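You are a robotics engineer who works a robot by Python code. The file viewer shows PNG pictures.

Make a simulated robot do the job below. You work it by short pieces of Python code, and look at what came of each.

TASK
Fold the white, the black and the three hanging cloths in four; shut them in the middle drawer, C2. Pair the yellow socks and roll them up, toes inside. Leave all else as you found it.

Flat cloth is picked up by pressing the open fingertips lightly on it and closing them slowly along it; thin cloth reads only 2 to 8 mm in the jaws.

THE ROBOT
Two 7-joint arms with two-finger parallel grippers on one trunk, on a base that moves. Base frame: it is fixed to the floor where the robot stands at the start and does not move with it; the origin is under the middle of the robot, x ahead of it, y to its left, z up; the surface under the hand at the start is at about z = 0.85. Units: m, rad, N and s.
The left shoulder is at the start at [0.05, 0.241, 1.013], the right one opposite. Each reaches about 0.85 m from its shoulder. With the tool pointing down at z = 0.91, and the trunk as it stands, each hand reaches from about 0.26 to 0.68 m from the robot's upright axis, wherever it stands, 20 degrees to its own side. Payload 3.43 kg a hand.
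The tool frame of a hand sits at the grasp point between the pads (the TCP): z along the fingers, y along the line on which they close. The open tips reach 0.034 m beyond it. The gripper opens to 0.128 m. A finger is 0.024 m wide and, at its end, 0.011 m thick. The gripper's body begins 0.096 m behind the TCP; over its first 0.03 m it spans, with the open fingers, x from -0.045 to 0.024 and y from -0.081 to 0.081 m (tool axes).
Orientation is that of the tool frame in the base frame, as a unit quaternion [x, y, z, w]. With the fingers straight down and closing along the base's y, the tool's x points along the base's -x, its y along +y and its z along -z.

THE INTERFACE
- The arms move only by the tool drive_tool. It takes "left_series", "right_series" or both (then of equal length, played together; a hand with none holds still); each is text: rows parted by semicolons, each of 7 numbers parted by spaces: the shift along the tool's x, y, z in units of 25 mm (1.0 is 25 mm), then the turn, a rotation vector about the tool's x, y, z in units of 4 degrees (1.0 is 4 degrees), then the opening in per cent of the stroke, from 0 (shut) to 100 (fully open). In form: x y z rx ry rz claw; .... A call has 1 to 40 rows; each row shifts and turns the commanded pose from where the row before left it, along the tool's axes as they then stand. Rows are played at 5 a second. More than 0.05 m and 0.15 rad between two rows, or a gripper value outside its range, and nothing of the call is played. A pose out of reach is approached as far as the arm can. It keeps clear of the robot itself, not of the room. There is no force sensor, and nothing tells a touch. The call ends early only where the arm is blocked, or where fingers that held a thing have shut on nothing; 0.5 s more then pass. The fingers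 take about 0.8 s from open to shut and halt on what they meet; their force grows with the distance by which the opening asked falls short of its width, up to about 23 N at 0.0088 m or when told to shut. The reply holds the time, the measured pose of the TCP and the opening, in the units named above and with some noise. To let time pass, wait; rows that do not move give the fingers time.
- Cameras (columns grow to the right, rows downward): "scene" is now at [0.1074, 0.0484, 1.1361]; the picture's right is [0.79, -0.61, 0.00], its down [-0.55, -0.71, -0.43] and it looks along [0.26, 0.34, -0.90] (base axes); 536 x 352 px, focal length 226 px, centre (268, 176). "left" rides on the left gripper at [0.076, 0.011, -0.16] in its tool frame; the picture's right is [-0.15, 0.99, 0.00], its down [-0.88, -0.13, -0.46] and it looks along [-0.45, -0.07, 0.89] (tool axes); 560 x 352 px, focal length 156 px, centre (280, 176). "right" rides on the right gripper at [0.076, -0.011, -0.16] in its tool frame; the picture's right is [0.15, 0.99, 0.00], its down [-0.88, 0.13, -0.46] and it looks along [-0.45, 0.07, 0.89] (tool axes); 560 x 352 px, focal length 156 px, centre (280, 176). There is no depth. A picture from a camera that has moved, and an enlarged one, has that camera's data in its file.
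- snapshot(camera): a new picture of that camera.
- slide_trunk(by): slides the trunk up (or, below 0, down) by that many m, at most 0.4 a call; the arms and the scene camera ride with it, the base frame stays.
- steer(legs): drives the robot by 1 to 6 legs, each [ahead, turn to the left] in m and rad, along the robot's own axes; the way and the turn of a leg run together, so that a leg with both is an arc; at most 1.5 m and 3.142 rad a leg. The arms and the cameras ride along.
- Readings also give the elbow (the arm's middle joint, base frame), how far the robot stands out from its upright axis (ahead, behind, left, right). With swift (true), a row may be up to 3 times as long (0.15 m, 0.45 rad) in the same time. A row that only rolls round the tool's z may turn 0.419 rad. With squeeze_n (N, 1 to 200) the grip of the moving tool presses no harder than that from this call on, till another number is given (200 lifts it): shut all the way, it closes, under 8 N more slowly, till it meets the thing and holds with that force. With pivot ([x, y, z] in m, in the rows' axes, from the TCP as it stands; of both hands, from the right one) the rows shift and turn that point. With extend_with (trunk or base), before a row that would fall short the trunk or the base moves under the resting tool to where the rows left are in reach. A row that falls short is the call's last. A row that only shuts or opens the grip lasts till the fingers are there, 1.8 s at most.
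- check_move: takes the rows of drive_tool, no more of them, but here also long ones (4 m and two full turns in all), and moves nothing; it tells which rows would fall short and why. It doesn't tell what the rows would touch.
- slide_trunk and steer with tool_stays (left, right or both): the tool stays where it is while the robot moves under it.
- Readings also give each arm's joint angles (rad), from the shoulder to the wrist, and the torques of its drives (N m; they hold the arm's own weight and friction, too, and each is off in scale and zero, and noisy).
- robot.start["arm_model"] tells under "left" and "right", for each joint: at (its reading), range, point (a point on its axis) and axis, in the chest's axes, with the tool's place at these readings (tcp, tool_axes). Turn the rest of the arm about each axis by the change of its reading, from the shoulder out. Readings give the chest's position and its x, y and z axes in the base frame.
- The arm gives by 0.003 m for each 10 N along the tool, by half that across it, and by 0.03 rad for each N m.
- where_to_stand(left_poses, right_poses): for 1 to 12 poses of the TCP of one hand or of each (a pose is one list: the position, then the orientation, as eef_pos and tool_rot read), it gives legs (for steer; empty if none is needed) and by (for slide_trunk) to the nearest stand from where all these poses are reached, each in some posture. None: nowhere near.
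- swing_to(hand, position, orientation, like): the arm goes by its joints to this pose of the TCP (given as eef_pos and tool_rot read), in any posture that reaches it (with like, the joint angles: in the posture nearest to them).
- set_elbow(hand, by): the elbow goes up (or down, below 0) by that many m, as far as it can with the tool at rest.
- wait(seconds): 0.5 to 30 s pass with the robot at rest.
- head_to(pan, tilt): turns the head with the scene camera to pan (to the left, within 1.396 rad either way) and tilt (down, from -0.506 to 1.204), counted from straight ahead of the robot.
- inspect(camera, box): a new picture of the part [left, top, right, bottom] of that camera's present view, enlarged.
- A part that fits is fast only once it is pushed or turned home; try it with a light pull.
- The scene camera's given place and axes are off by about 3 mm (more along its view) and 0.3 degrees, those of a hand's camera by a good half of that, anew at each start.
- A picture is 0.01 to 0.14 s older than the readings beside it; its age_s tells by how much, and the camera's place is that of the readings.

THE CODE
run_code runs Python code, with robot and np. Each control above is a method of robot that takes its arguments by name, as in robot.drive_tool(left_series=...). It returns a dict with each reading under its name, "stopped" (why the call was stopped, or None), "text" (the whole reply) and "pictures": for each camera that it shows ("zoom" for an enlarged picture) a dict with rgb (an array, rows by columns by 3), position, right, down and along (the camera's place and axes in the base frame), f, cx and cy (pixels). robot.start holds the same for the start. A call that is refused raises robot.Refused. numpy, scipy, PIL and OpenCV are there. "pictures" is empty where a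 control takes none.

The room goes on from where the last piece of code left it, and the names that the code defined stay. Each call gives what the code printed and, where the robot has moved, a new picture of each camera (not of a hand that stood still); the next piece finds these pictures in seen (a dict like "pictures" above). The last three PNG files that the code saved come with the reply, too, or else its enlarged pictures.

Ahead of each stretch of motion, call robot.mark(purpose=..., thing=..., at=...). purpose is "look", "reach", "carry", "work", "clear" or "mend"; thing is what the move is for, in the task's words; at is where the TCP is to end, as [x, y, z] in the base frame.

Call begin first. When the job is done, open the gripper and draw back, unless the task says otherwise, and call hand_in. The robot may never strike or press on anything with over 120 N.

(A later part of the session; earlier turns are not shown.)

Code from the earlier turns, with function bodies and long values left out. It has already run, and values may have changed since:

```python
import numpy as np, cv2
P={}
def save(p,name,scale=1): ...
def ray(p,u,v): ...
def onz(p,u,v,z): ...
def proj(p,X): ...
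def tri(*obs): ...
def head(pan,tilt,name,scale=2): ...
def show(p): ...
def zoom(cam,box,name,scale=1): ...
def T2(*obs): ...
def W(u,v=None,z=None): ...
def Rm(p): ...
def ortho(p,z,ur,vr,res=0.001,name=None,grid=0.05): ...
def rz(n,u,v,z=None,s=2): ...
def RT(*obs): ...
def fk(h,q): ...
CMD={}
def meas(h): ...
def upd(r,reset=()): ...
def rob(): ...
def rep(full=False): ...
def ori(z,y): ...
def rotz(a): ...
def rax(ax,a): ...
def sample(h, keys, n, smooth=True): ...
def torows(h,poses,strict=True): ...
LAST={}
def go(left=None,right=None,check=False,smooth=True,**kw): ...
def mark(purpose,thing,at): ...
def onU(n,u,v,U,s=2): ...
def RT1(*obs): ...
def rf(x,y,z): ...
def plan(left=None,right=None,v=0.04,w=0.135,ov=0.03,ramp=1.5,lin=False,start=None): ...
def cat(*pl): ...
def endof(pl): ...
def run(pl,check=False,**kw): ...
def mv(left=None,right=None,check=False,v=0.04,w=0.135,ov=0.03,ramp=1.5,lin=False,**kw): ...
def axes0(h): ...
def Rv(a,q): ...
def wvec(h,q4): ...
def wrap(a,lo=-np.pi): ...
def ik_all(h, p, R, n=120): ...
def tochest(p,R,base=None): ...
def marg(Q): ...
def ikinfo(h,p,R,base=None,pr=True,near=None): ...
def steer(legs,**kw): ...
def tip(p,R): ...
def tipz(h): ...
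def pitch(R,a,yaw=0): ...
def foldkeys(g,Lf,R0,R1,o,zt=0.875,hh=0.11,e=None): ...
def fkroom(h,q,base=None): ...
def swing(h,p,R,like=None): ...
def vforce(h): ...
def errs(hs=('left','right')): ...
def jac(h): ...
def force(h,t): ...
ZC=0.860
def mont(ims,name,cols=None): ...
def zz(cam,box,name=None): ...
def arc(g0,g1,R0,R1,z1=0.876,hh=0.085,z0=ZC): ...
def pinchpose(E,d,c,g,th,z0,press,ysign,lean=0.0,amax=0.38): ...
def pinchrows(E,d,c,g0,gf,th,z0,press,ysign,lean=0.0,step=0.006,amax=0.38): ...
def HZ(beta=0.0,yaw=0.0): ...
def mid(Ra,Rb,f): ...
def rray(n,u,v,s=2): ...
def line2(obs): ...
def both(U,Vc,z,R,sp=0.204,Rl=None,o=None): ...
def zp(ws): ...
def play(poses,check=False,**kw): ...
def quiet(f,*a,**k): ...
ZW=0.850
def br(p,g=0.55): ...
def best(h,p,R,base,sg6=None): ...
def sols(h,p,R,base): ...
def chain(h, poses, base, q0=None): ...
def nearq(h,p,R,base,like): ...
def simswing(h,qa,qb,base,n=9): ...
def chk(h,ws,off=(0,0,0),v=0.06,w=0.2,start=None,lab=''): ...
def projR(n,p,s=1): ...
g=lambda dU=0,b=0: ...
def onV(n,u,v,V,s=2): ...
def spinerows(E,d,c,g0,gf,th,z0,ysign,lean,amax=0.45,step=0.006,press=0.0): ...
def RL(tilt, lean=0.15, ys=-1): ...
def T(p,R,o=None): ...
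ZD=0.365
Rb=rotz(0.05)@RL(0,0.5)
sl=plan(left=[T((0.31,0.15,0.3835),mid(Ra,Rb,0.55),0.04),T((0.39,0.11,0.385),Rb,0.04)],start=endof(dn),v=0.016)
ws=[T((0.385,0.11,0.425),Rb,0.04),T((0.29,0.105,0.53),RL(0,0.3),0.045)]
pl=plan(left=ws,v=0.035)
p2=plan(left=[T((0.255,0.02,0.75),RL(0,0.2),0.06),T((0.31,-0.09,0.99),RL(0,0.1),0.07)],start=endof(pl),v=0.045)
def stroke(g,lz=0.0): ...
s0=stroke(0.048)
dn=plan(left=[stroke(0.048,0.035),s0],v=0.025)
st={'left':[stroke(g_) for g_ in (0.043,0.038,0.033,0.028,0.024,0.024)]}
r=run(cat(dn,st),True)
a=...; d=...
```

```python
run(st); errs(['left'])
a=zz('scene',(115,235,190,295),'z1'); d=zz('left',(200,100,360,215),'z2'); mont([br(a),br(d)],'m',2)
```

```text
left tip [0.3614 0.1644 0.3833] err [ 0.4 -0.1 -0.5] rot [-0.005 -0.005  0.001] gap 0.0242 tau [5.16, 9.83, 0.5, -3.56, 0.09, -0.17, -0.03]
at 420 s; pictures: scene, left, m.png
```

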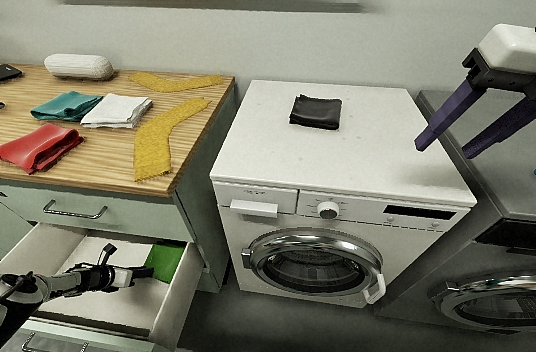

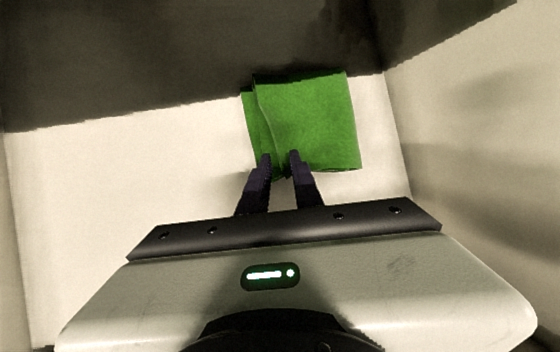

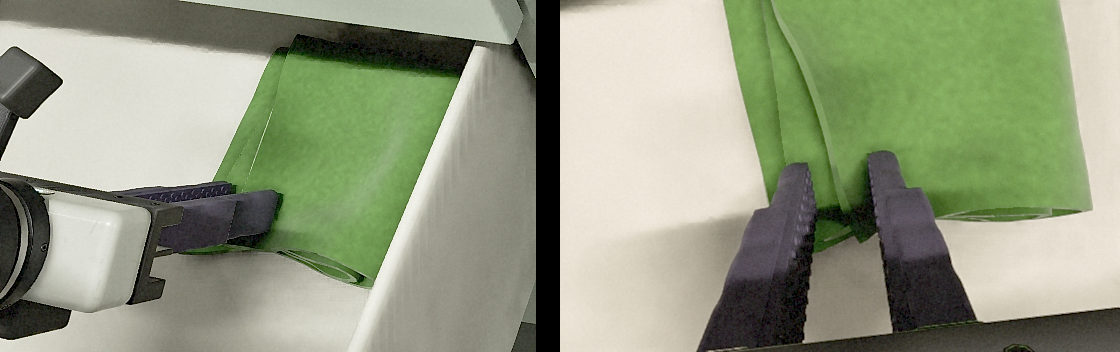

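```python
pc,Rc=CMD['left']
ws=[(pc+[-0.003,0,0.035],Rc,0.024),T((0.29,0.125,0.53),RL(0,0.3),0.04)]
pl=plan(left=ws,v=0.035)
p2=plan(left=[T((0.255,0.02,0.75),RL(0,0.2),0.06),T((0.31,-0.09,0.99),RL(0,0.1),0.07)],start=endof(pl),v=0.045)
r=run(cat(pl,p2),True)
if 'every row' in r['text']:
    mark('clear','green cloth',(0.31,-0.09,1.02)); run(pl)
    a=zz('scene',(115,225,200,295),'z1'); d=zz('left',(200,40,380,180),'z2')
    im=ortho('z2',0.38,(0.28,0.53),(0.0,0.25),0.0004); im2=ortho('z1',0.38,(0.28,0.53),(0.0,0.25),0.0004)
    mont([br({'rgb':im}),br({'rgb':im2})],'m2',2)
```

```text
20 rows: every row is in reach
at 421 s; pictures: scene, left, m2.png
```

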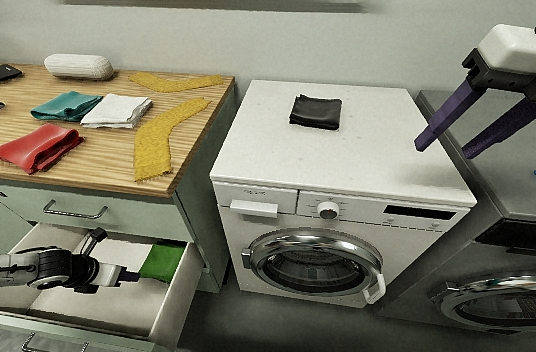

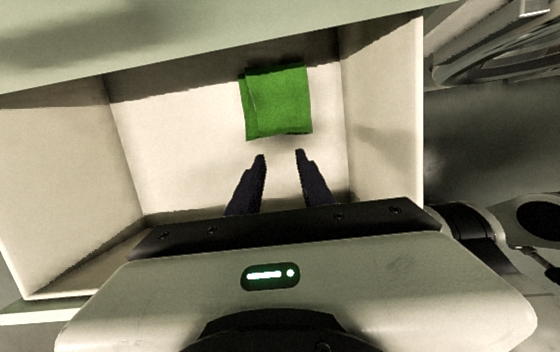

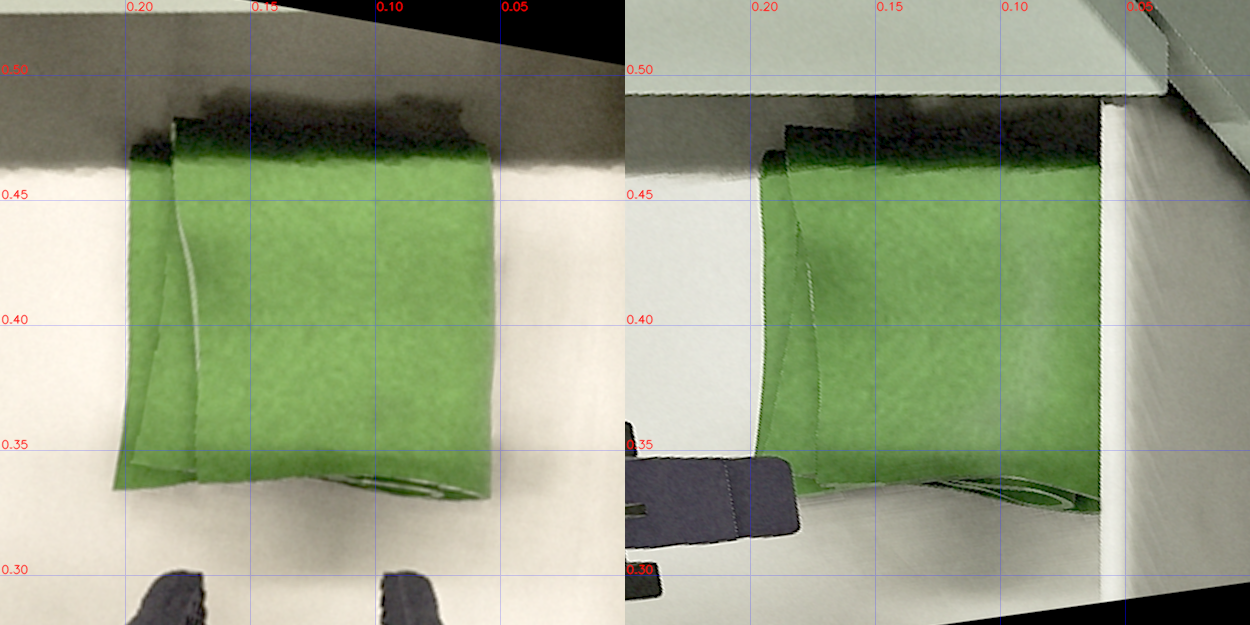

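```python
run(p2)
mark('reach','black cloth',(0.76,-0.45,0.89))
steer([[0,0.65]]); head(-0.62,0.72,'s'); rep()
zoom('scene',(200,70,340,170),'z1'); ortho('z1',ZW+0.012,(0.62,0.90),(-0.54,-0.26),0.0005,'o1')
```

```text
[]
t 426.8 stopped None robot(U,V,hd) [-0.0614 -0.3386  0.647 ] chest z 1.0881 out [0.55, 0.28, 0.57, 0.53]
  left p [0.0761 0.0834 1.0231] err mm [0. 0. 0.] rot err [0. 0. 0.] gap 0.07 elbow [-0.201  0.185  1.155]
     q [1.963, 1.063, -1.41, 2.11, 1.918, -1.845, -2.019] tau [6.86, -2.92, 5.16, -2.76, -0.22, 0.04, -0.04]
  right p [ 0.4682 -0.2326  1.0242] err mm [0. 0. 0.] rot err [0. 0. 0.] gap 0.07 elbow [ 0.392 -0.574  1.231]
     q [2.318, 0.845, -2.032, 1.745, -1.155, 1.408, 0.782] tau [12.25, -5.24, 9.89, -2.44, -0.14, -0.21, -0.17]
at 428 s; pictures: scene, right, left, s.png, z1.png, o1.png
```

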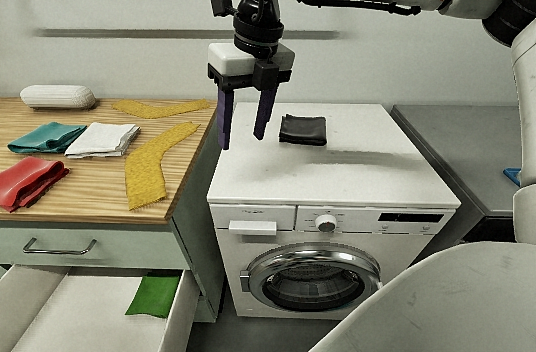

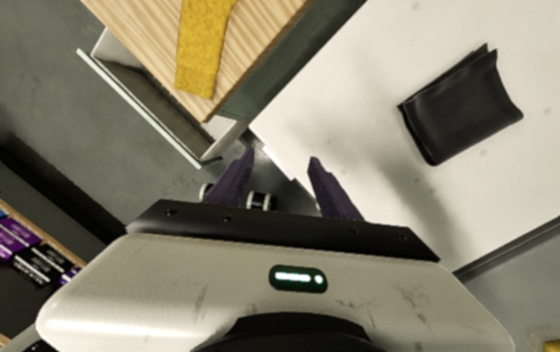

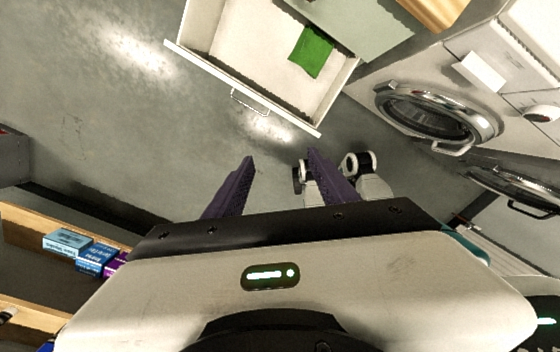

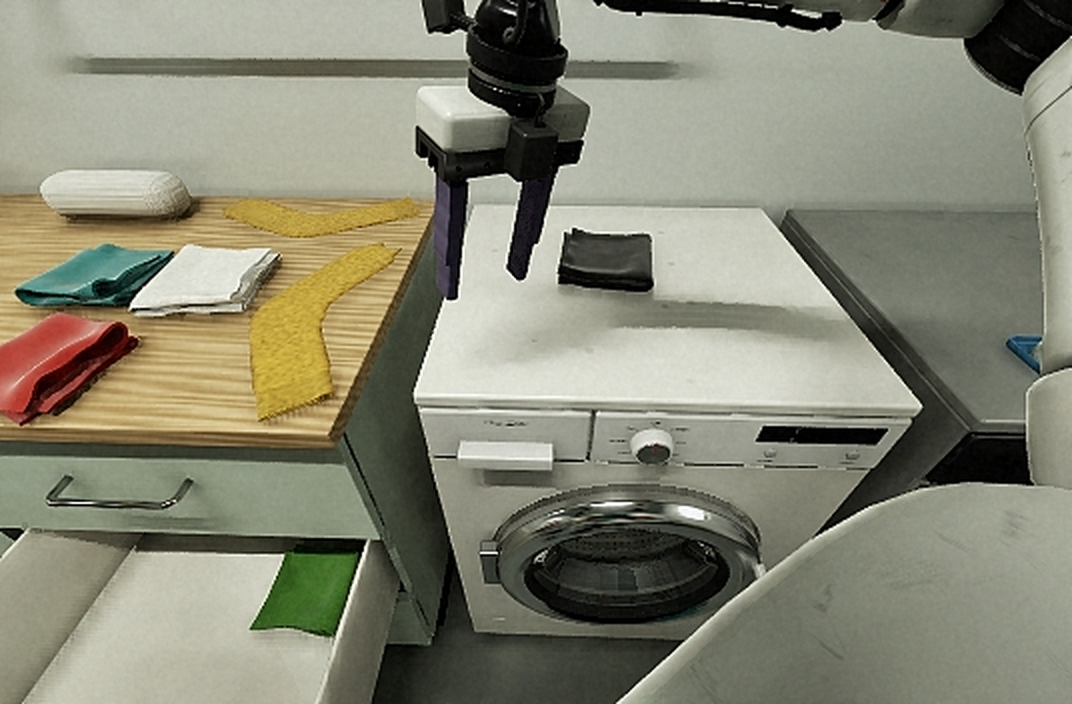

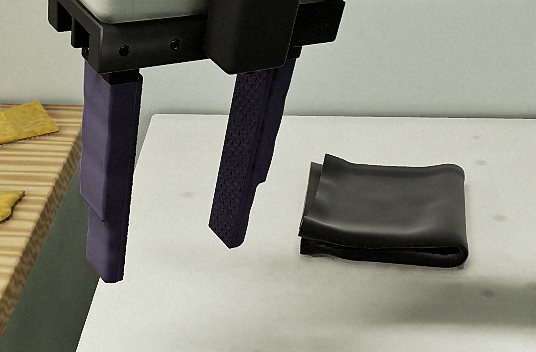

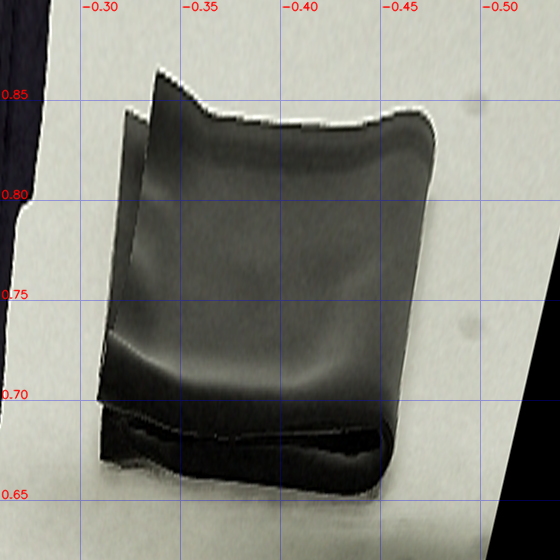

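```python
E=(0.748,-0.466); DB=(0.12,1); lean=-0.25
p0,Rg,g0=pinchpose(E,DB,0.05,0.072,0.016,ZW,0.0,-1,lean)
Rc=CMD['right'][1]
pl=plan(right=[((0.62,-0.37,1.0),mid(Rc,Rg,0.6),0.072),(p0+[-0.01,0,0.05],Rg,0.072)],v=0.045)
pd=plan(right=[(p0,Rg,0.072)],start=endof(pl),v=0.015)
pr={'right':spinerows(E,DB,0.05,0.072,0.02,0.016,ZW,-1,lean)}
r=run(cat(pl,pd,pr),True)
if 'every row' in r['text']:
    run(pl); errs(['right'])
    zz('right',(170,40,390,220),'z2'); ortho('z2',ZW+0.014,(0.62,0.90),(-0.56,-0.28),0.0005,'o1')
```

```text
25 rows: every row is in reach
   right tip [ 0.7399 -0.4517  0.9113] err [ 0.3 -0.2 -0.7] rot [ 0.001  0.004 -0.003] gap 0.07 tau [12.62, -8.58, 8.75, -0.29, -0.12, -0.44, -0.1]
at 431 s; pictures: scene, right, o1.png
```

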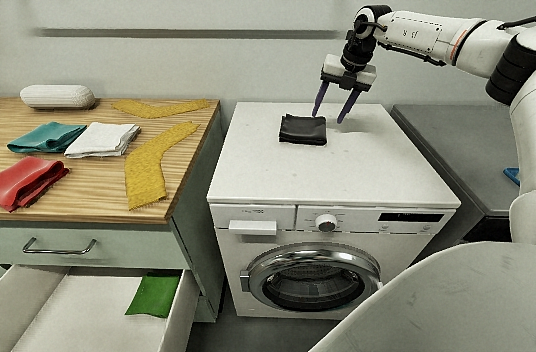

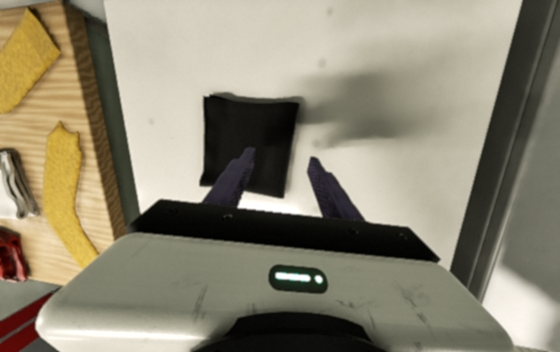

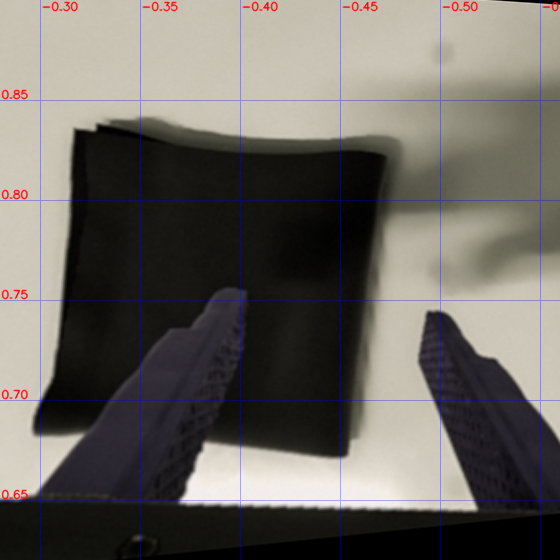

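```python
E=(0.753,-0.463)
p0,Rg,g0=pinchpose(E,DB,0.05,0.07,0.016,ZW,0.0,-1,lean)
pd=plan(right=[(p0,Rg,0.07)],v=0.015)
pr={'right':spinerows(E,DB,0.05,0.07,0.02,0.016,ZW,-1,lean)}
r=run(cat(pd,pr),True)
if 'every row' in r['text']:
    run(cat(pd,pr)); errs(['right']); c=zz('scene',(270,85,360,155)); d=zz('right',(200,80,360,200))
    mont([br(c),br(d)],'m',2)
```

```text
15 rows: every row is in reach
   right tip [ 0.7576 -0.4223  0.8651] err [-0.2  0.   0.5] rot [-0.     0.004 -0.003] gap 0.0124 tau [11.36, -7.18, 8.5, -0.16, 0.18, -0.23, -0.19]
at 435 s; pictures: scene, right, m.png
```

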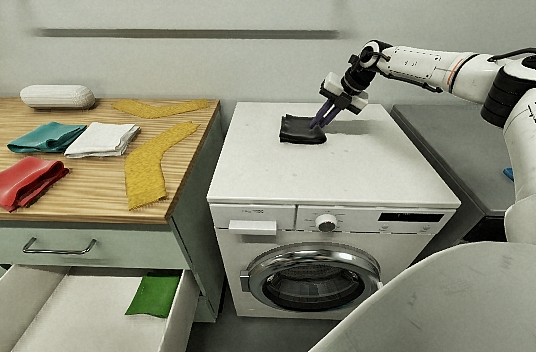

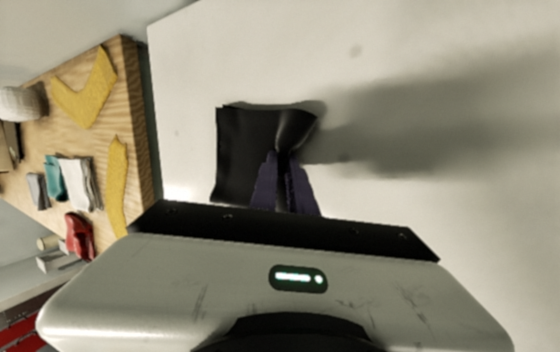

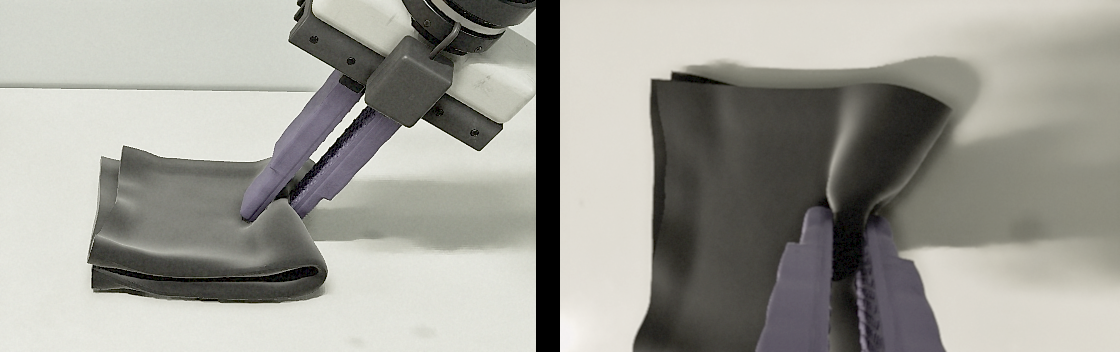

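```python
t0=tipz('right'); R0=CMD['right'][1]
Rh=rotz(0.647)@RL(0.1,0.2)
ws=[T(t0+[0,0.008,0.04],mid(R0,RL(0.1,0.25),0.3)),T(t0+[-0.01,0.04,0.105],mid(R0,RL(0.1,0.25),0.7)),T((0.62,-0.33,1.035),mid(RL(0.1,0.25),Rh,0.35)),T((0.37,-0.265,1.05),Rh)]
pl=plan(right=ws,v=0.028)
r=run(pl,True)
if 'every row' in r['text']:
    mark('carry','black cloth',(0.25,0.42,0.5)); run(pl); errs(['right'])
    a=zz('scene',(130,60,290,220)); d=zz('right',(180,60,380,220)); mont([br(a),br(d)],'m',2)
    P['l']=robot.snapshot(camera='left')['pictures']['left']
    ortho('l',0.0,(-1.1,0.5),(-0.7,1.1),0.002,'o1',grid=0.2)
```

```text
21 rows: every row is in reach
   right tip [ 0.37   -0.2653  1.0497] err [ 0.1 -0.4 -0.3] rot [ 0.002  0.004 -0.002] gap 0.0108 tau [8.75, -6.46, 8.43, -3.76, -0.21, -0.1, -0.32]
at 440 s; pictures: scene, right, m.png, o1.png
```

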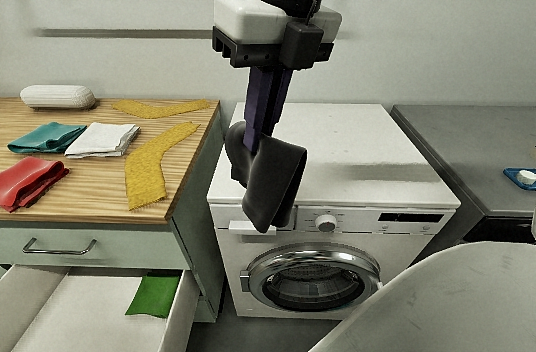

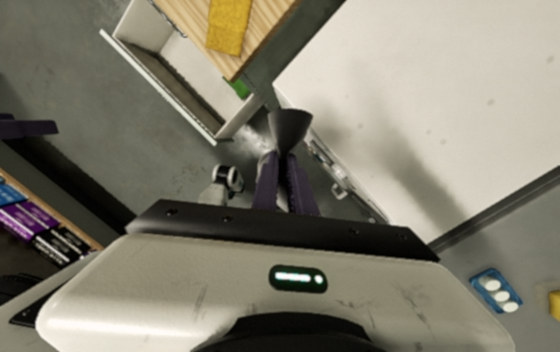

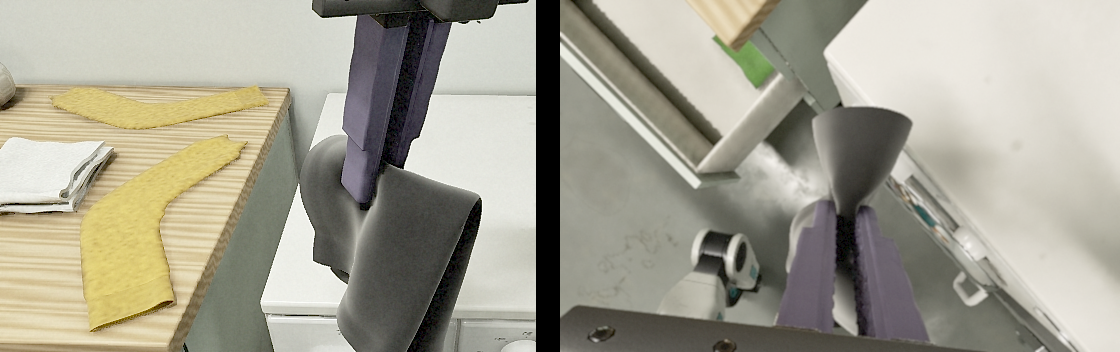

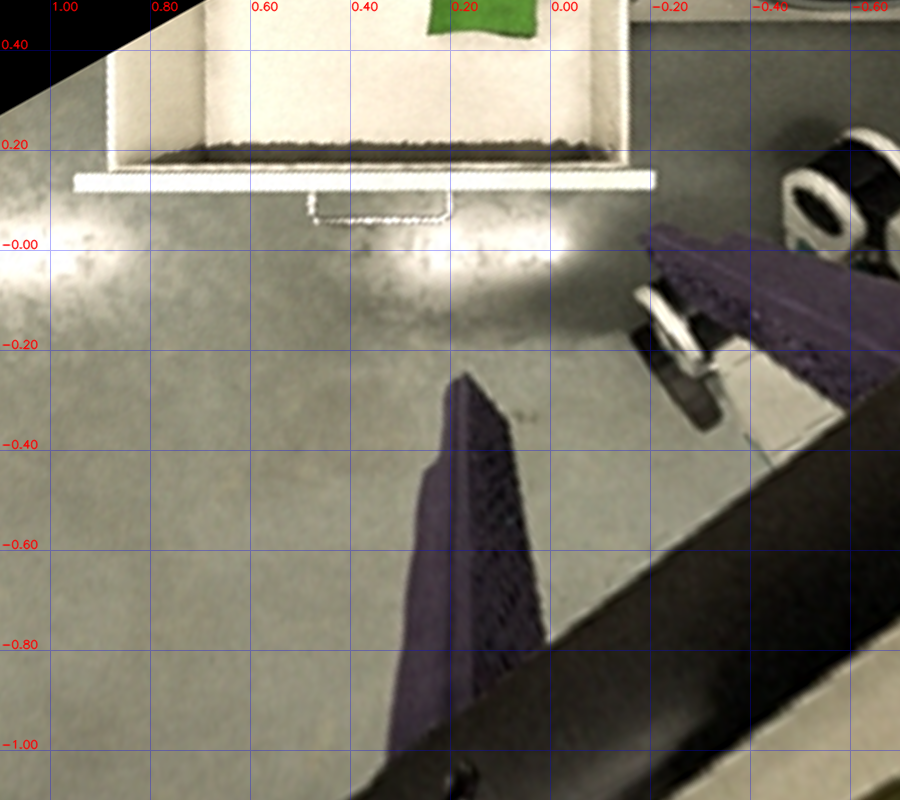

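```python
a=zz('left',(280,135,390,210),'k1'); b=zz('right',(195,150,275,210),'k2'); mont([a['rgb'],b['rgb']],'m',2)
```

```text
at 441 s; pictures: m.png
```

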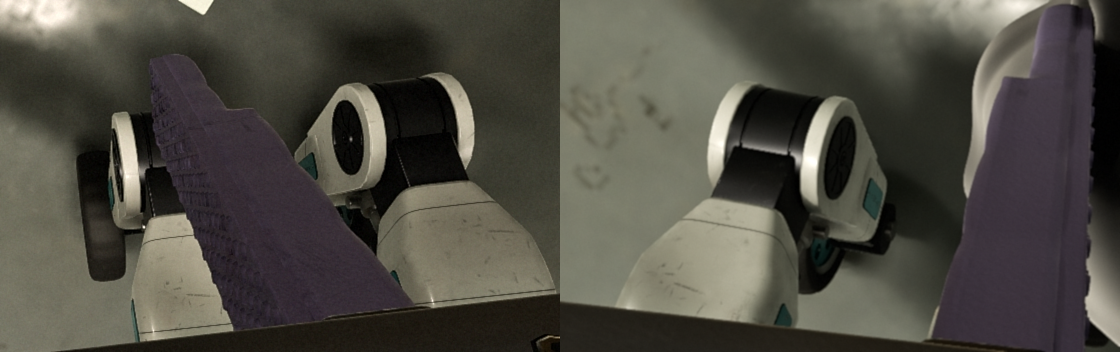

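```python
U_,V_,hd_=rob()
def rray(n,u,v):
    o,d=ray(P[n],u,v); o=rotz(-hd_)@(Rm(o)-[U_,V_,0]); d=rotz(-hd_)@Rm(d); return o,d/np.linalg.norm(d)
def inter(rs):
    A=sum(np.eye(3)-np.outer(d,d) for o,d in rs); b=sum((np.eye(3)-np.outer(d,d))@o for o,d in rs); X=np.linalg.solve(A,b)
    return X,[np.linalg.norm(np.cross(X-o,d)) for o,d in rs]
o1,d1=rray('k1',350,138); o2,d2=rray('k2',282,158); M=np.array([1,-1,1.])
X,e=inter([(o1*M,d1*M),(o2,d2)]); print(X,e,o1*M,d1*M,o2,d2)
for z in (0.25,0.3,0.35,0.4,0.45):
    f=lambda o,d: np.round(o+d*(z-o[2])/d[2],3)
    print(z,'R inner hub',f(o1,d1),'L inner hub',f(o2,d2),'L outer hub',f(*rray('k1',119,168)),'front R',f(*rray('k1',395,80)),'front L',f(*rray('k2',230,90)))
```

```text
[0.2016 0.004  0.5836] [np.float64(0.002542500963093418), np.float64(0.002542500963093388)] [ 0.4241 -0.243   1.1898] [-0.3184  0.3583 -0.8776] [ 0.425  -0.2121  1.2533] [-0.3058  0.2919 -0.9063]
0.25 R inner hub [ 0.083 -0.141  0.25 ] L inner hub [0.086 0.111 0.25 ] L outer hub [0.08  0.167 0.25 ] front R [ 0.155 -0.196  0.25 ] front L [0.156 0.178 0.25 ]
0.3 R inner hub [ 0.101 -0.12   0.3  ] L inner hub [0.103 0.095 0.3  ] L outer hub [0.098 0.171 0.3  ] front R [ 0.169 -0.172  0.3  ] front L [0.169 0.158 0.3  ]
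0.35 R inner hub [ 0.119 -0.1    0.35 ] L inner hub [0.12  0.079 0.35 ] L outer hub [0.117 0.175 0.35 ] front R [ 0.183 -0.149  0.35 ] front L [0.183 0.139 0.35 ]
0.4 R inner hub [ 0.138 -0.079  0.4  ] L inner hub [0.137 0.063 0.4  ] L outer hub [0.135 0.179 0.4  ] front R [ 0.198 -0.126  0.4  ] front L [0.196 0.12  0.4  ]
0.45 R inner hub [ 0.156 -0.059  0.45 ] L inner hub [0.154 0.047 0.45 ] L outer hub [0.153 0.183 0.45 ] front R [ 0.212 -0.102  0.45 ] front L [0.21 0.1  0.45]
at 441 s; pictures: none, as the robot has not moved
```

```python
steer([[0,1.283],[0.455,0],[0.232,-1.93]]); head(0.0,0.85,'s'); rep()
```

```text
['cut short: leg 3']
t 466.8 stopped None robot(U,V,hd) [-0.1148  0.2514  0.024 ] chest z 1.0881 out [0.45, 0.28, 0.57, 0.54]
  left p [0.2402 0.5141 1.0231] err mm [0. 0. 0.] rot err [0. 0. 0.] gap 0.07 elbow [0.076 0.759 1.155]
     q [1.962, 1.061, -1.408, 2.11, 1.918, -1.847, -2.019] tau [7.14, -1.95, 5.37, -2.26, -0.24, 0.23, -0.04]
  right p [0.2684 0.0556 1.083 ] err mm [0. 0. 0.] rot err [0. 0. 0.] gap 0.0104 elbow [ 0.071 -0.22   1.248]
     q [2.501, 0.916, -1.887, 2.0, -1.014, 1.567, 1.035] tau [9.68, -6.68, 8.53, -3.48, -0.27, -0.07, 0.02]
at 468 s; pictures: scene, right, left, s.png
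```

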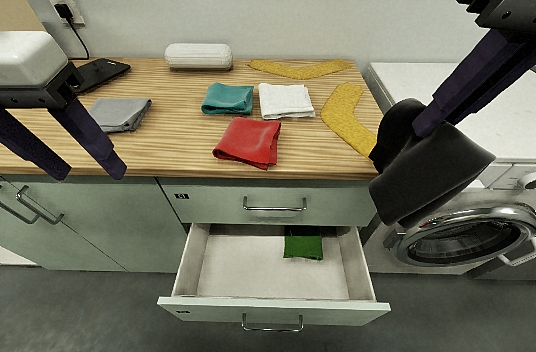

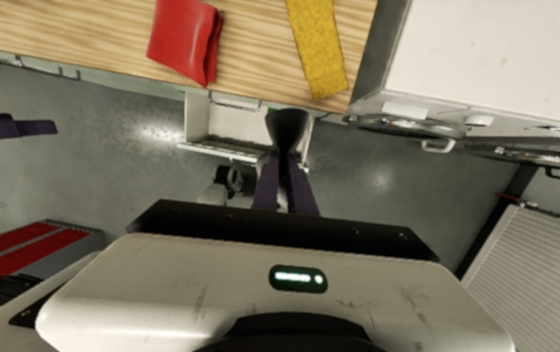

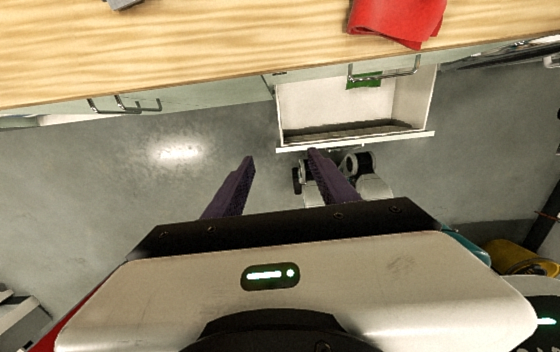

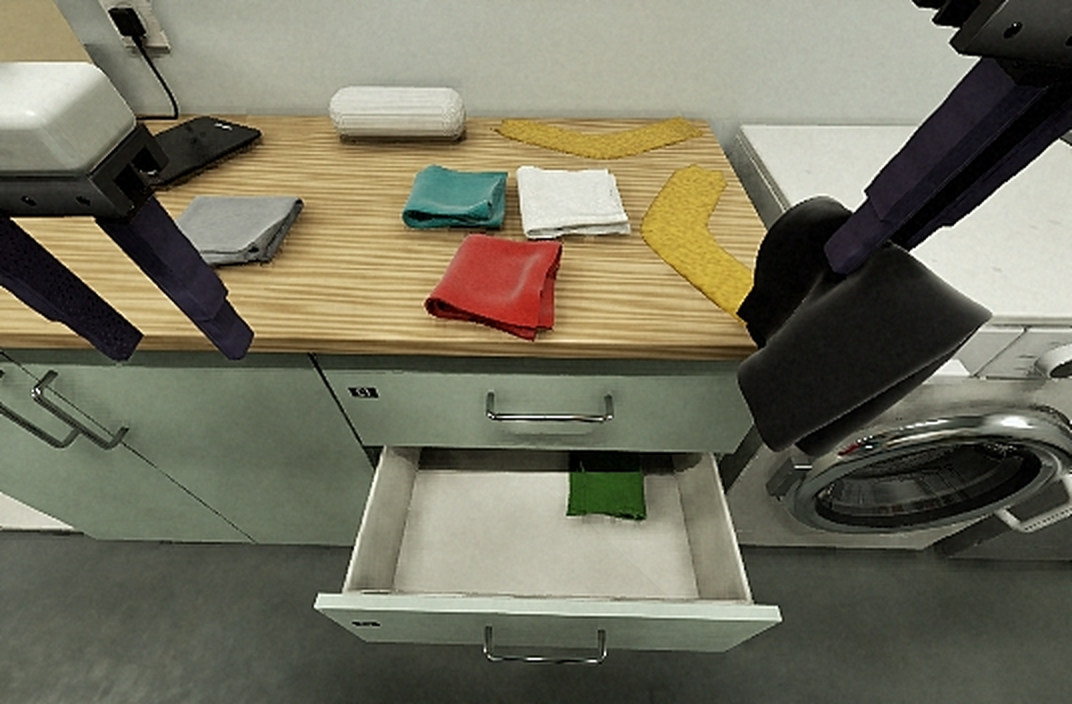

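```python
print(LAST['r']['text'][:400]); print(LAST['r']['stopped'])
print('front top',[np.round(rz('s',u,v,0.58),3) for u,v in((319,594),(778,607),(315,606),(782,620))])
print('wall tops',[np.round(rz('s',u,v,0.555),3) for u,v in((388,448),(345,590),(714,455),(750,600))])
print('floor',[np.round(rz('s',u,v,0.363),3) for u,v in((414,472),(394,590),(678,478),(698,598),(567,516),(646,520))])
print('counter edge',[np.round(rz('s',u,v,0.86),3) for u,v in((300,340),(700,346))])
zoom('scene',(190,70,340,175),'z1'); ortho('z1',ZC+0.012,(0.35,0.78),(0.10,0.53),0.0006,'o1')
```

```text
t: 466.8
left_eef_pos: [0.0747, 0.5625, 1.0231]
left_tool_rot: [0.984, 0.171, 0.05, -0.007]
left_finger_gap: 0.07
left_joint angles: [1.962, 1.061, -1.408, 2.11, 1.918, -1.847, -2.019]
left_joint torques: [7.14, -1.95, 5.37, -2.26, -0.24, 0.23, -0.04]
left_elbow: [-0.156, 0.747, 1.155]
right_eef_pos: [0.2393, 0.1336, 1.083]
right_tool_rot: [0.98, 0.167, 0.089, -0.064]
right_finger_gap: 0.0104
righ
None
front top [array([0.177, 0.542, 0.58 ]), array([ 0.176, -0.052,  0.58 ]), array([0.163, 0.542, 0.58 ]), array([ 0.161, -0.052,  0.58 ])]
wall tops [array([0.406, 0.513, 0.555]), array([0.189, 0.519, 0.555]), array([ 0.405, -0.032,  0.555]), array([ 0.189, -0.029,  0.555])]
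floor [array([0.458, 0.518, 0.363]), array([0.235, 0.508, 0.363]), array([ 0.457, -0.027,  0.363]), array([ 0.235, -0.02 ,  0.363]), array([0.373, 0.203, 0.363]), array([0.369, 0.051, 0.363])]
counter edge [array([0.37 , 0.528, 0.86 ]), array([0.371, 0.082, 0.86 ])]
at 468 s; pictures: z1.png, o1.png
```

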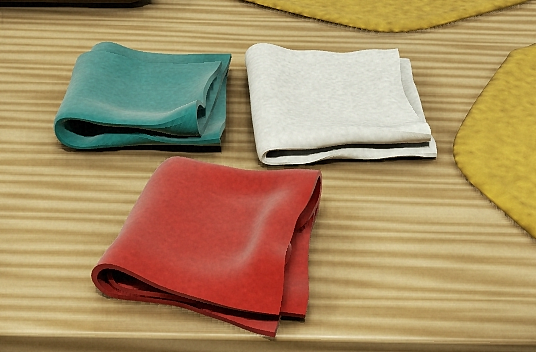

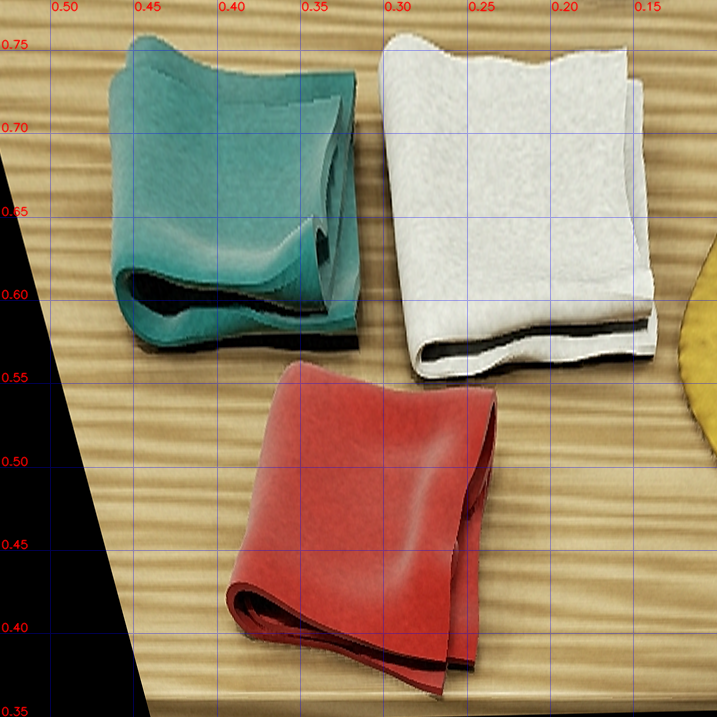

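```python
print(LAST['r']['text'][400:])
a=zz('left',(270,120,440,220),'k1'); b=zz('right',(170,125,320,215),'k2'); mont([a['rgb'],b['rgb']],'m',2)
```

```text
t_joint angles: [2.501, 0.916, -1.887, 2.0, -1.014, 1.567, 1.035]
right_joint torques: [9.68, -6.68, 8.53, -3.48, -0.27, -0.07, 0.02]
right_elbow: [0.134, -0.188, 1.248]
trunk travel left (down, up): [-0.259, 0.142]
robot x, y, heading: [-0.185, 0.2053, 0.329]
stands out: [0.45, 0.28, 0.57, 0.54]
chest position: [-0.1872, 0.2052, 1.0881]
chest axes: [[0.9465, 0.3227, 0.0002], [-0.3227, 0.9465, 0.0], [-0.0002, -0.0001, 1.0]]
head pan, tilt: [-0.62, 0.721]
cut short: leg 3
at 468 s; pictures: m.png
```

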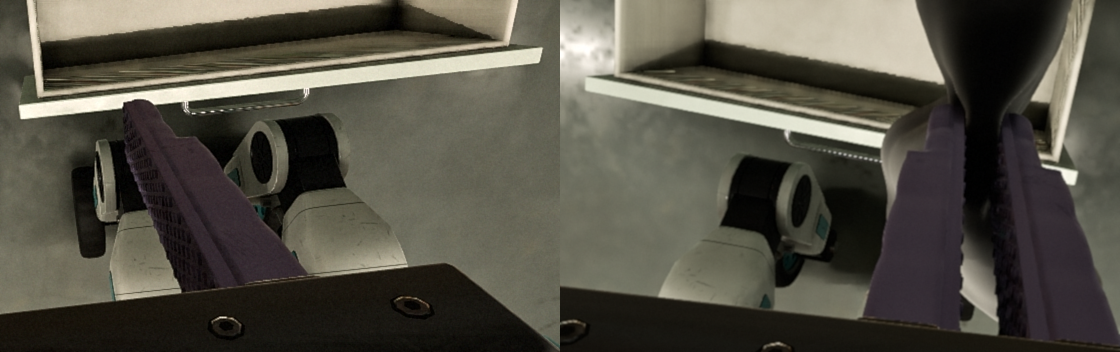

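```python
print(RT1(('k1',103,139,1),('k2',180,154,1)))
print('handle',RT1(('k1',190,112,1),('k2',229,143,1)))
print('panel corner',RT1(('k1',20,118,1),('k2',25,90,1)))
```

```text
(array([0.0729, 0.4269, 0.3908]), array([0.0031, 0.0031]))
handle (array([0.1287, 0.3172, 0.493 ]), array([0.0015, 0.0015]))
panel corner (array([0.1624, 0.5435, 0.5716]), array([0.0013, 0.0013]))
at 468 s; pictures: none, as the robot has not moved
```

```python
Rv_=RL(0,-0.03); Rc=CMD['left'][1]
ws=[T((0.235,0.46,0.80),mid(Rc,Rv_,0.6),0.04),T((0.222,0.42,0.60),Rv_,0.025),T((0.215,0.42,0.532),Rv_,0.025)]
p1=plan(left=ws,v=0.045)
p2=plan(left=[T((0.162,0.42,0.532),Rv_,0.025)],start=endof(p1),v=0.010)
p3=plan(left=[T((0.178,0.425,0.56),Rv_,0.025),T((0.20,0.48,0.72),RL(0,0.05),0.04),T((0.27,0.55,0.98),RL(-0.1,0.15),0.07)],start=endof(p2),v=0.045)
r=run(cat(p1,p2,p3),True)
if 'every row' in r['text']:
    mark('mend','drawer C2: draw it out again',(0.162,0.42,0.566)); run(cat(p1,p2)); errs(['left'])
    mark('clear','drawer C2',(0.27,0.55,1.01)); run(p3)
    P['s']=robot.snapshot(camera='scene')['pictures']['scene']; save(P['s'],'s',2)
```

```text
32 rows: every row is in reach
!!NOTE: ['stopped in row 19 (left hand): the arm was blocked; the commanded pose is now the measured one'] stopped in row 19 (left hand): the arm was blocked; the commanded pose is now the measured one
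Traceback (most recent call last):
  File "code178", line 8, in <module>
    mark('mend','drawer C2: draw it out again',(0.162,0.42,0.566)); run(cat(p1,p2)); errs(['left'])
                                                                    ~~~^^^^^^^^^^^^
  File "code17", line 40, in run
    r=play({h:ps[b[i]:b[i+1]] for h,ps in pl.items()},**kw)
  File "code64", line 14, in play
    raise RuntimeError('call ended early')
RuntimeError: call ended early
at 473 s; pictures: scene, left
```

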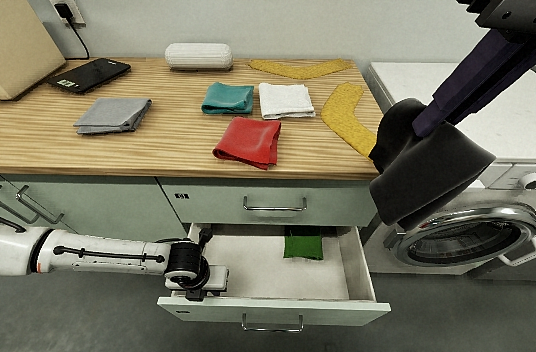

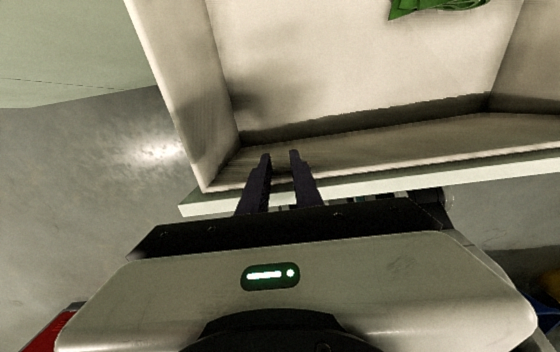

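```python
rep(); errs(['left'])
P['s']=robot.snapshot(camera='scene')['pictures']['scene']
print('front top',[np.round(rz('s',u,v,0.58),3) for u,v in((778,607),(782,620))])
a=zz('left',(200,110,360,225)); b=zz('scene',(150,215,400,340),'z1'); mont([a['rgb'],b['rgb']],'m',2)
```

```text
t 472.7 stopped stopped in row 19 (left hand): the arm was blocked; the commanded pose is now the measured one robot(U,V,hd) [-0.115   0.2512  0.026 ] chest z 1.088 out [0.44, 0.28, 0.49, 0.54]
  left p [0.2013 0.4198 0.5681] err mm [0. 0. 0.] rot err [0. 0. 0.] gap 0.024 elbow [0.14  0.676 0.954]
     q [1.044, 0.668, -1.944, 1.871, 0.845, -1.08, -1.681] tau [6.55, 1.55, 3.47, 4.38, 1.01, -0.1, -0.06]
  right p [0.2686 0.0558 1.0829] err mm [ 0.2  0.3 -0.1] rot err [-0.    -0.     0.002] gap 0.0104 elbow [ 0.071 -0.22   1.248]
     q [2.501, 0.916, -1.887, 2.0, -1.014, 1.567, 1.037] tau [9.51, -5.29, 7.95, -3.56, -0.18, -0.12, -0.02]
   left tip [0.2028 0.4197 0.5341] err [0. 0. 0.] rot [0. 0. 0.] gap 0.024 tau [6.55, 1.55, 3.47, 4.38, 1.01, -0.1, -0.06]
front top [array([ 0.176, -0.052,  0.58 ]), array([ 0.161, -0.052,  0.58 ])]
at 474 s; pictures: m.png
```

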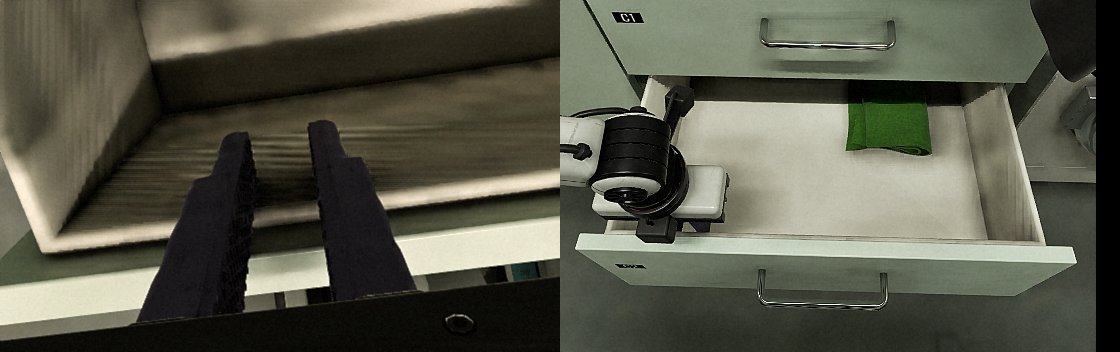

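```python
mv(left=[T((0.224,0.42,0.534),Rv_,0.025)],v=0.012)
steer([[-0.06,0]]); rep(); errs(['left'])
P['s']=robot.snapshot(camera='scene')['pictures']['scene']; save(P['s'],'s',2)
```

```text
[]
t 478.1 stopped None robot(U,V,hd) [-0.1738  0.2509  0.024 ] chest z 1.0877 out [0.45, 0.28, 0.48, 0.54]
  left p [0.1658 0.419  0.5679] err mm [0. 0. 0.] rot err [0. 0. 0.] gap 0.0238 elbow [0.093 0.664 0.958]
     q [1.082, 0.621, -1.916, 1.742, 1.035, -1.077, -1.838] tau [7.59, 0.12, 4.22, 3.55, 1.08, 0.14, -0.1]
  right p [0.2088 0.0542 1.0828] err mm [0. 0. 0.] rot err [0. 0. 0.] gap 0.0104 elbow [ 0.011 -0.221  1.247]
     q [2.501, 0.916, -1.887, 2.0, -1.012, 1.567, 1.035] tau [8.98, -6.4, 7.79, -3.7, -0.14, -0.06, -0.03]
   left tip [0.1647 0.419  0.5339] err [0. 0. 0.] rot [0. 0. 0.] gap 0.0238 tau [7.59, 0.12, 4.22, 3.55, 1.08, 0.14, -0.1]
at 478 s; pictures: scene, right, left, s.png
```

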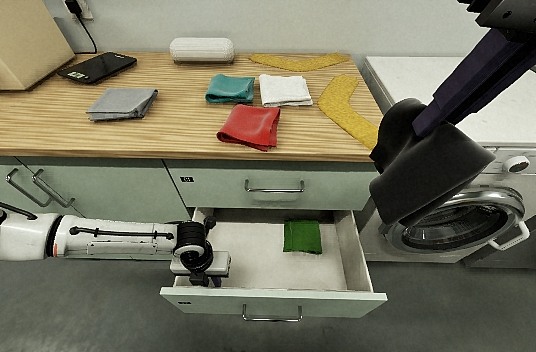

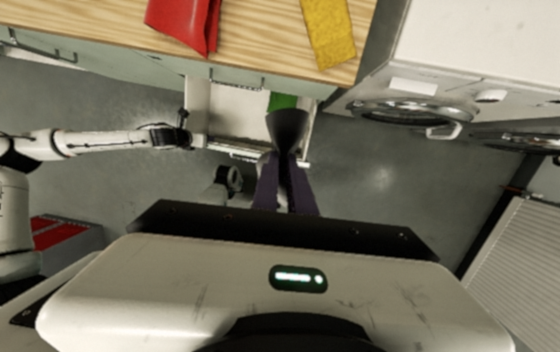

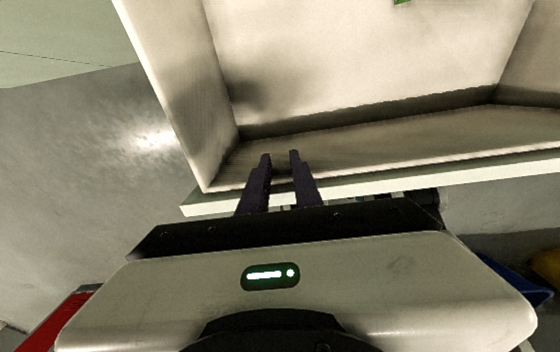

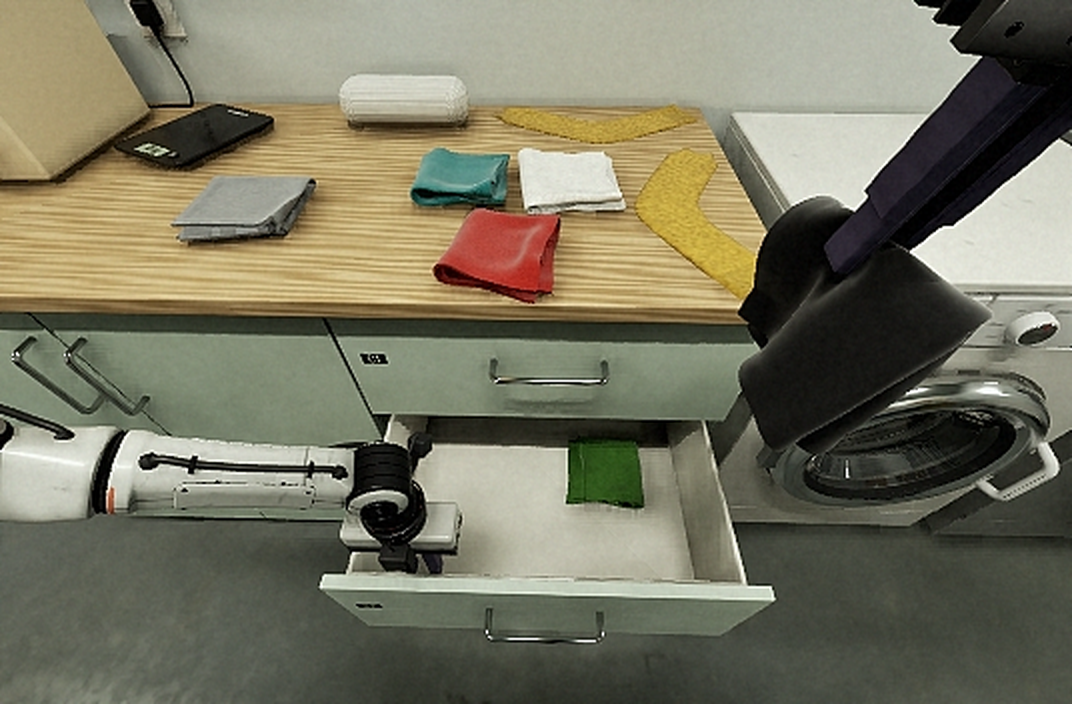

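```python
p3=plan(left=[T((0.18,0.425,0.565),Rv_,0.025),T((0.20,0.48,0.74),RL(0,0.05),0.04),T((0.27,0.55,1.04),RL(-0.1,0.15),0.07)],v=0.045)
r=run(p3,True)
if 'every row' in r['text']:
    mark('clear','drawer C2',(0.27,0.55,1.07)); run(p3)
print('front top',[np.round(rz('s',u,v,0.58),3) for u,v in((772,587),(775,599),(324,575),(320,586))])
def laypath(U,Vend,sg,lean,z=ZD):  # sg=+1: cloth trails to +V (hand moves to -V)
    return [T((U-0.008,Vend+sg*0.145,z+0.15),RL(sg*0.42,lean)),T((U,Vend+sg*0.125,z+0.112),RL(sg*0.45,lean)),T((U,Vend+sg*0.07,z+0.085),RL(sg*0.48,lean)),T((U,Vend+sg*0.028,z+0.052),RL(sg*0.5,lean)),T((U,Vend,z+0.026),RL(sg*0.5,lean))]
for dz in (0,0.06,0.10):
    ws=[T((0.23,0.12,0.85),RL(0.2,0.2)),T((0.25,0.27,0.66),RL(0.35,0.22))]+laypath(0.265,0.255,1,0.22)+[T((0.265,0.23,0.396),RL(0.25,0.22)),T((0.23,0.29,0.42),RL(0,0.15)),T((0.39,0.29,0.385),RL(0,0.5))]
    chk('right',[(p,R) for p,R,o in ws],(0,0,dz),lab=str(dz),v=0.04,w=0.14)
```

```text
14 rows: every row is in reach
front top [array([ 0.139, -0.053,  0.58 ]), array([ 0.125, -0.052,  0.58 ]), array([0.14 , 0.541, 0.58 ]), array([0.127, 0.542, 0.58 ])]
0 30 right hand would fall short: row 28, 29, 30 (row 28: the arm would meet the robot's body; short by 0.02 m and 0.035 rad; the last pose is in reach with the trunk moved by [0.298 0.29  0.438]
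0.06 29 right hand would fall short: row 29 (row 29: the arm would meet the robot's body; short by 0.038 m and 0.052 rad; the last pose is in reach with the trunk moved by -0.1 m [0.374 0.29  0.415]
0.1 28 every row is in reach
at 482 s; pictures: scene, left
```

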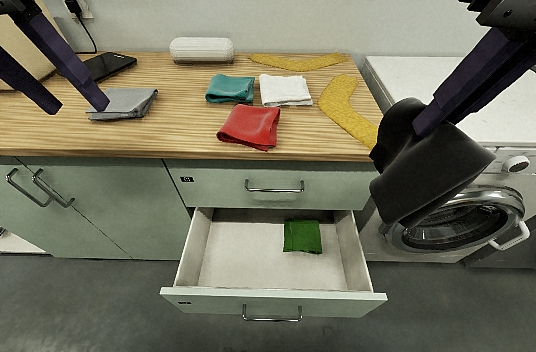

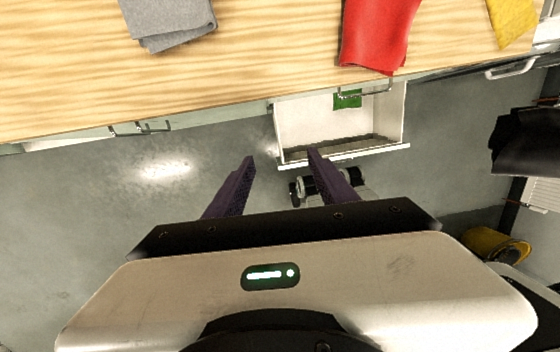

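```python
mark('carry','black cloth into drawer C2',(0.265,0.24,0.42))
r=robot.slide_trunk(by=-0.10); upd(r,('left','right'))
lp=laypath(0.268,0.255,1,0.22)
pl=plan(right=[T((0.225,0.15,0.82),RL(0.2,0.2)),T((0.25,0.29,0.66),RL(0.35,0.22)),lp[0]],v=0.033)
ly=plan(right=lp[1:],start=endof(pl),v=0.013)
r=run(cat(pl,ly),True)
if 'every row' in r['text']:
    run(pl); rep()
    a=zz('scene',(170,170,370,300),'z1'); d=zz('right',(150,40,410,220),'z2'); mont([br(a),br(d)],'m',2)
```

```text
36 rows: every row is in reach
t 488.5 stopped None robot(U,V,hd) [-0.1739  0.2509  0.024 ] chest z 0.9877 out [0.52, 0.28, 0.56, 0.3]
  left p [0.2647 0.5528 0.9733] err mm [-0.1  0.3 -0.9] rot err [0. 0. 0.] gap 0.0688 elbow [0.027 0.748 1.065]
     q [1.991, 1.009, -1.412, 1.71, 1.857, -1.859, -2.386] tau [8.67, -2.8, 5.81, -1.91, -0.09, 0.33, -0.05]
  right p [0.253  0.386  0.5441] err mm [-0.2 -0.1 -1.2] rot err [-0.002  0.003 -0.004] gap 0.0102 elbow [0.181 0.046 0.928]
     q [1.412, -0.037, -2.173, 1.415, -2.026, 0.56, 1.784] tau [13.86, -2.31, 10.46, 1.62, -0.28, -0.73, -0.07]
at 489 s; pictures: scene, right, left, m.png
```

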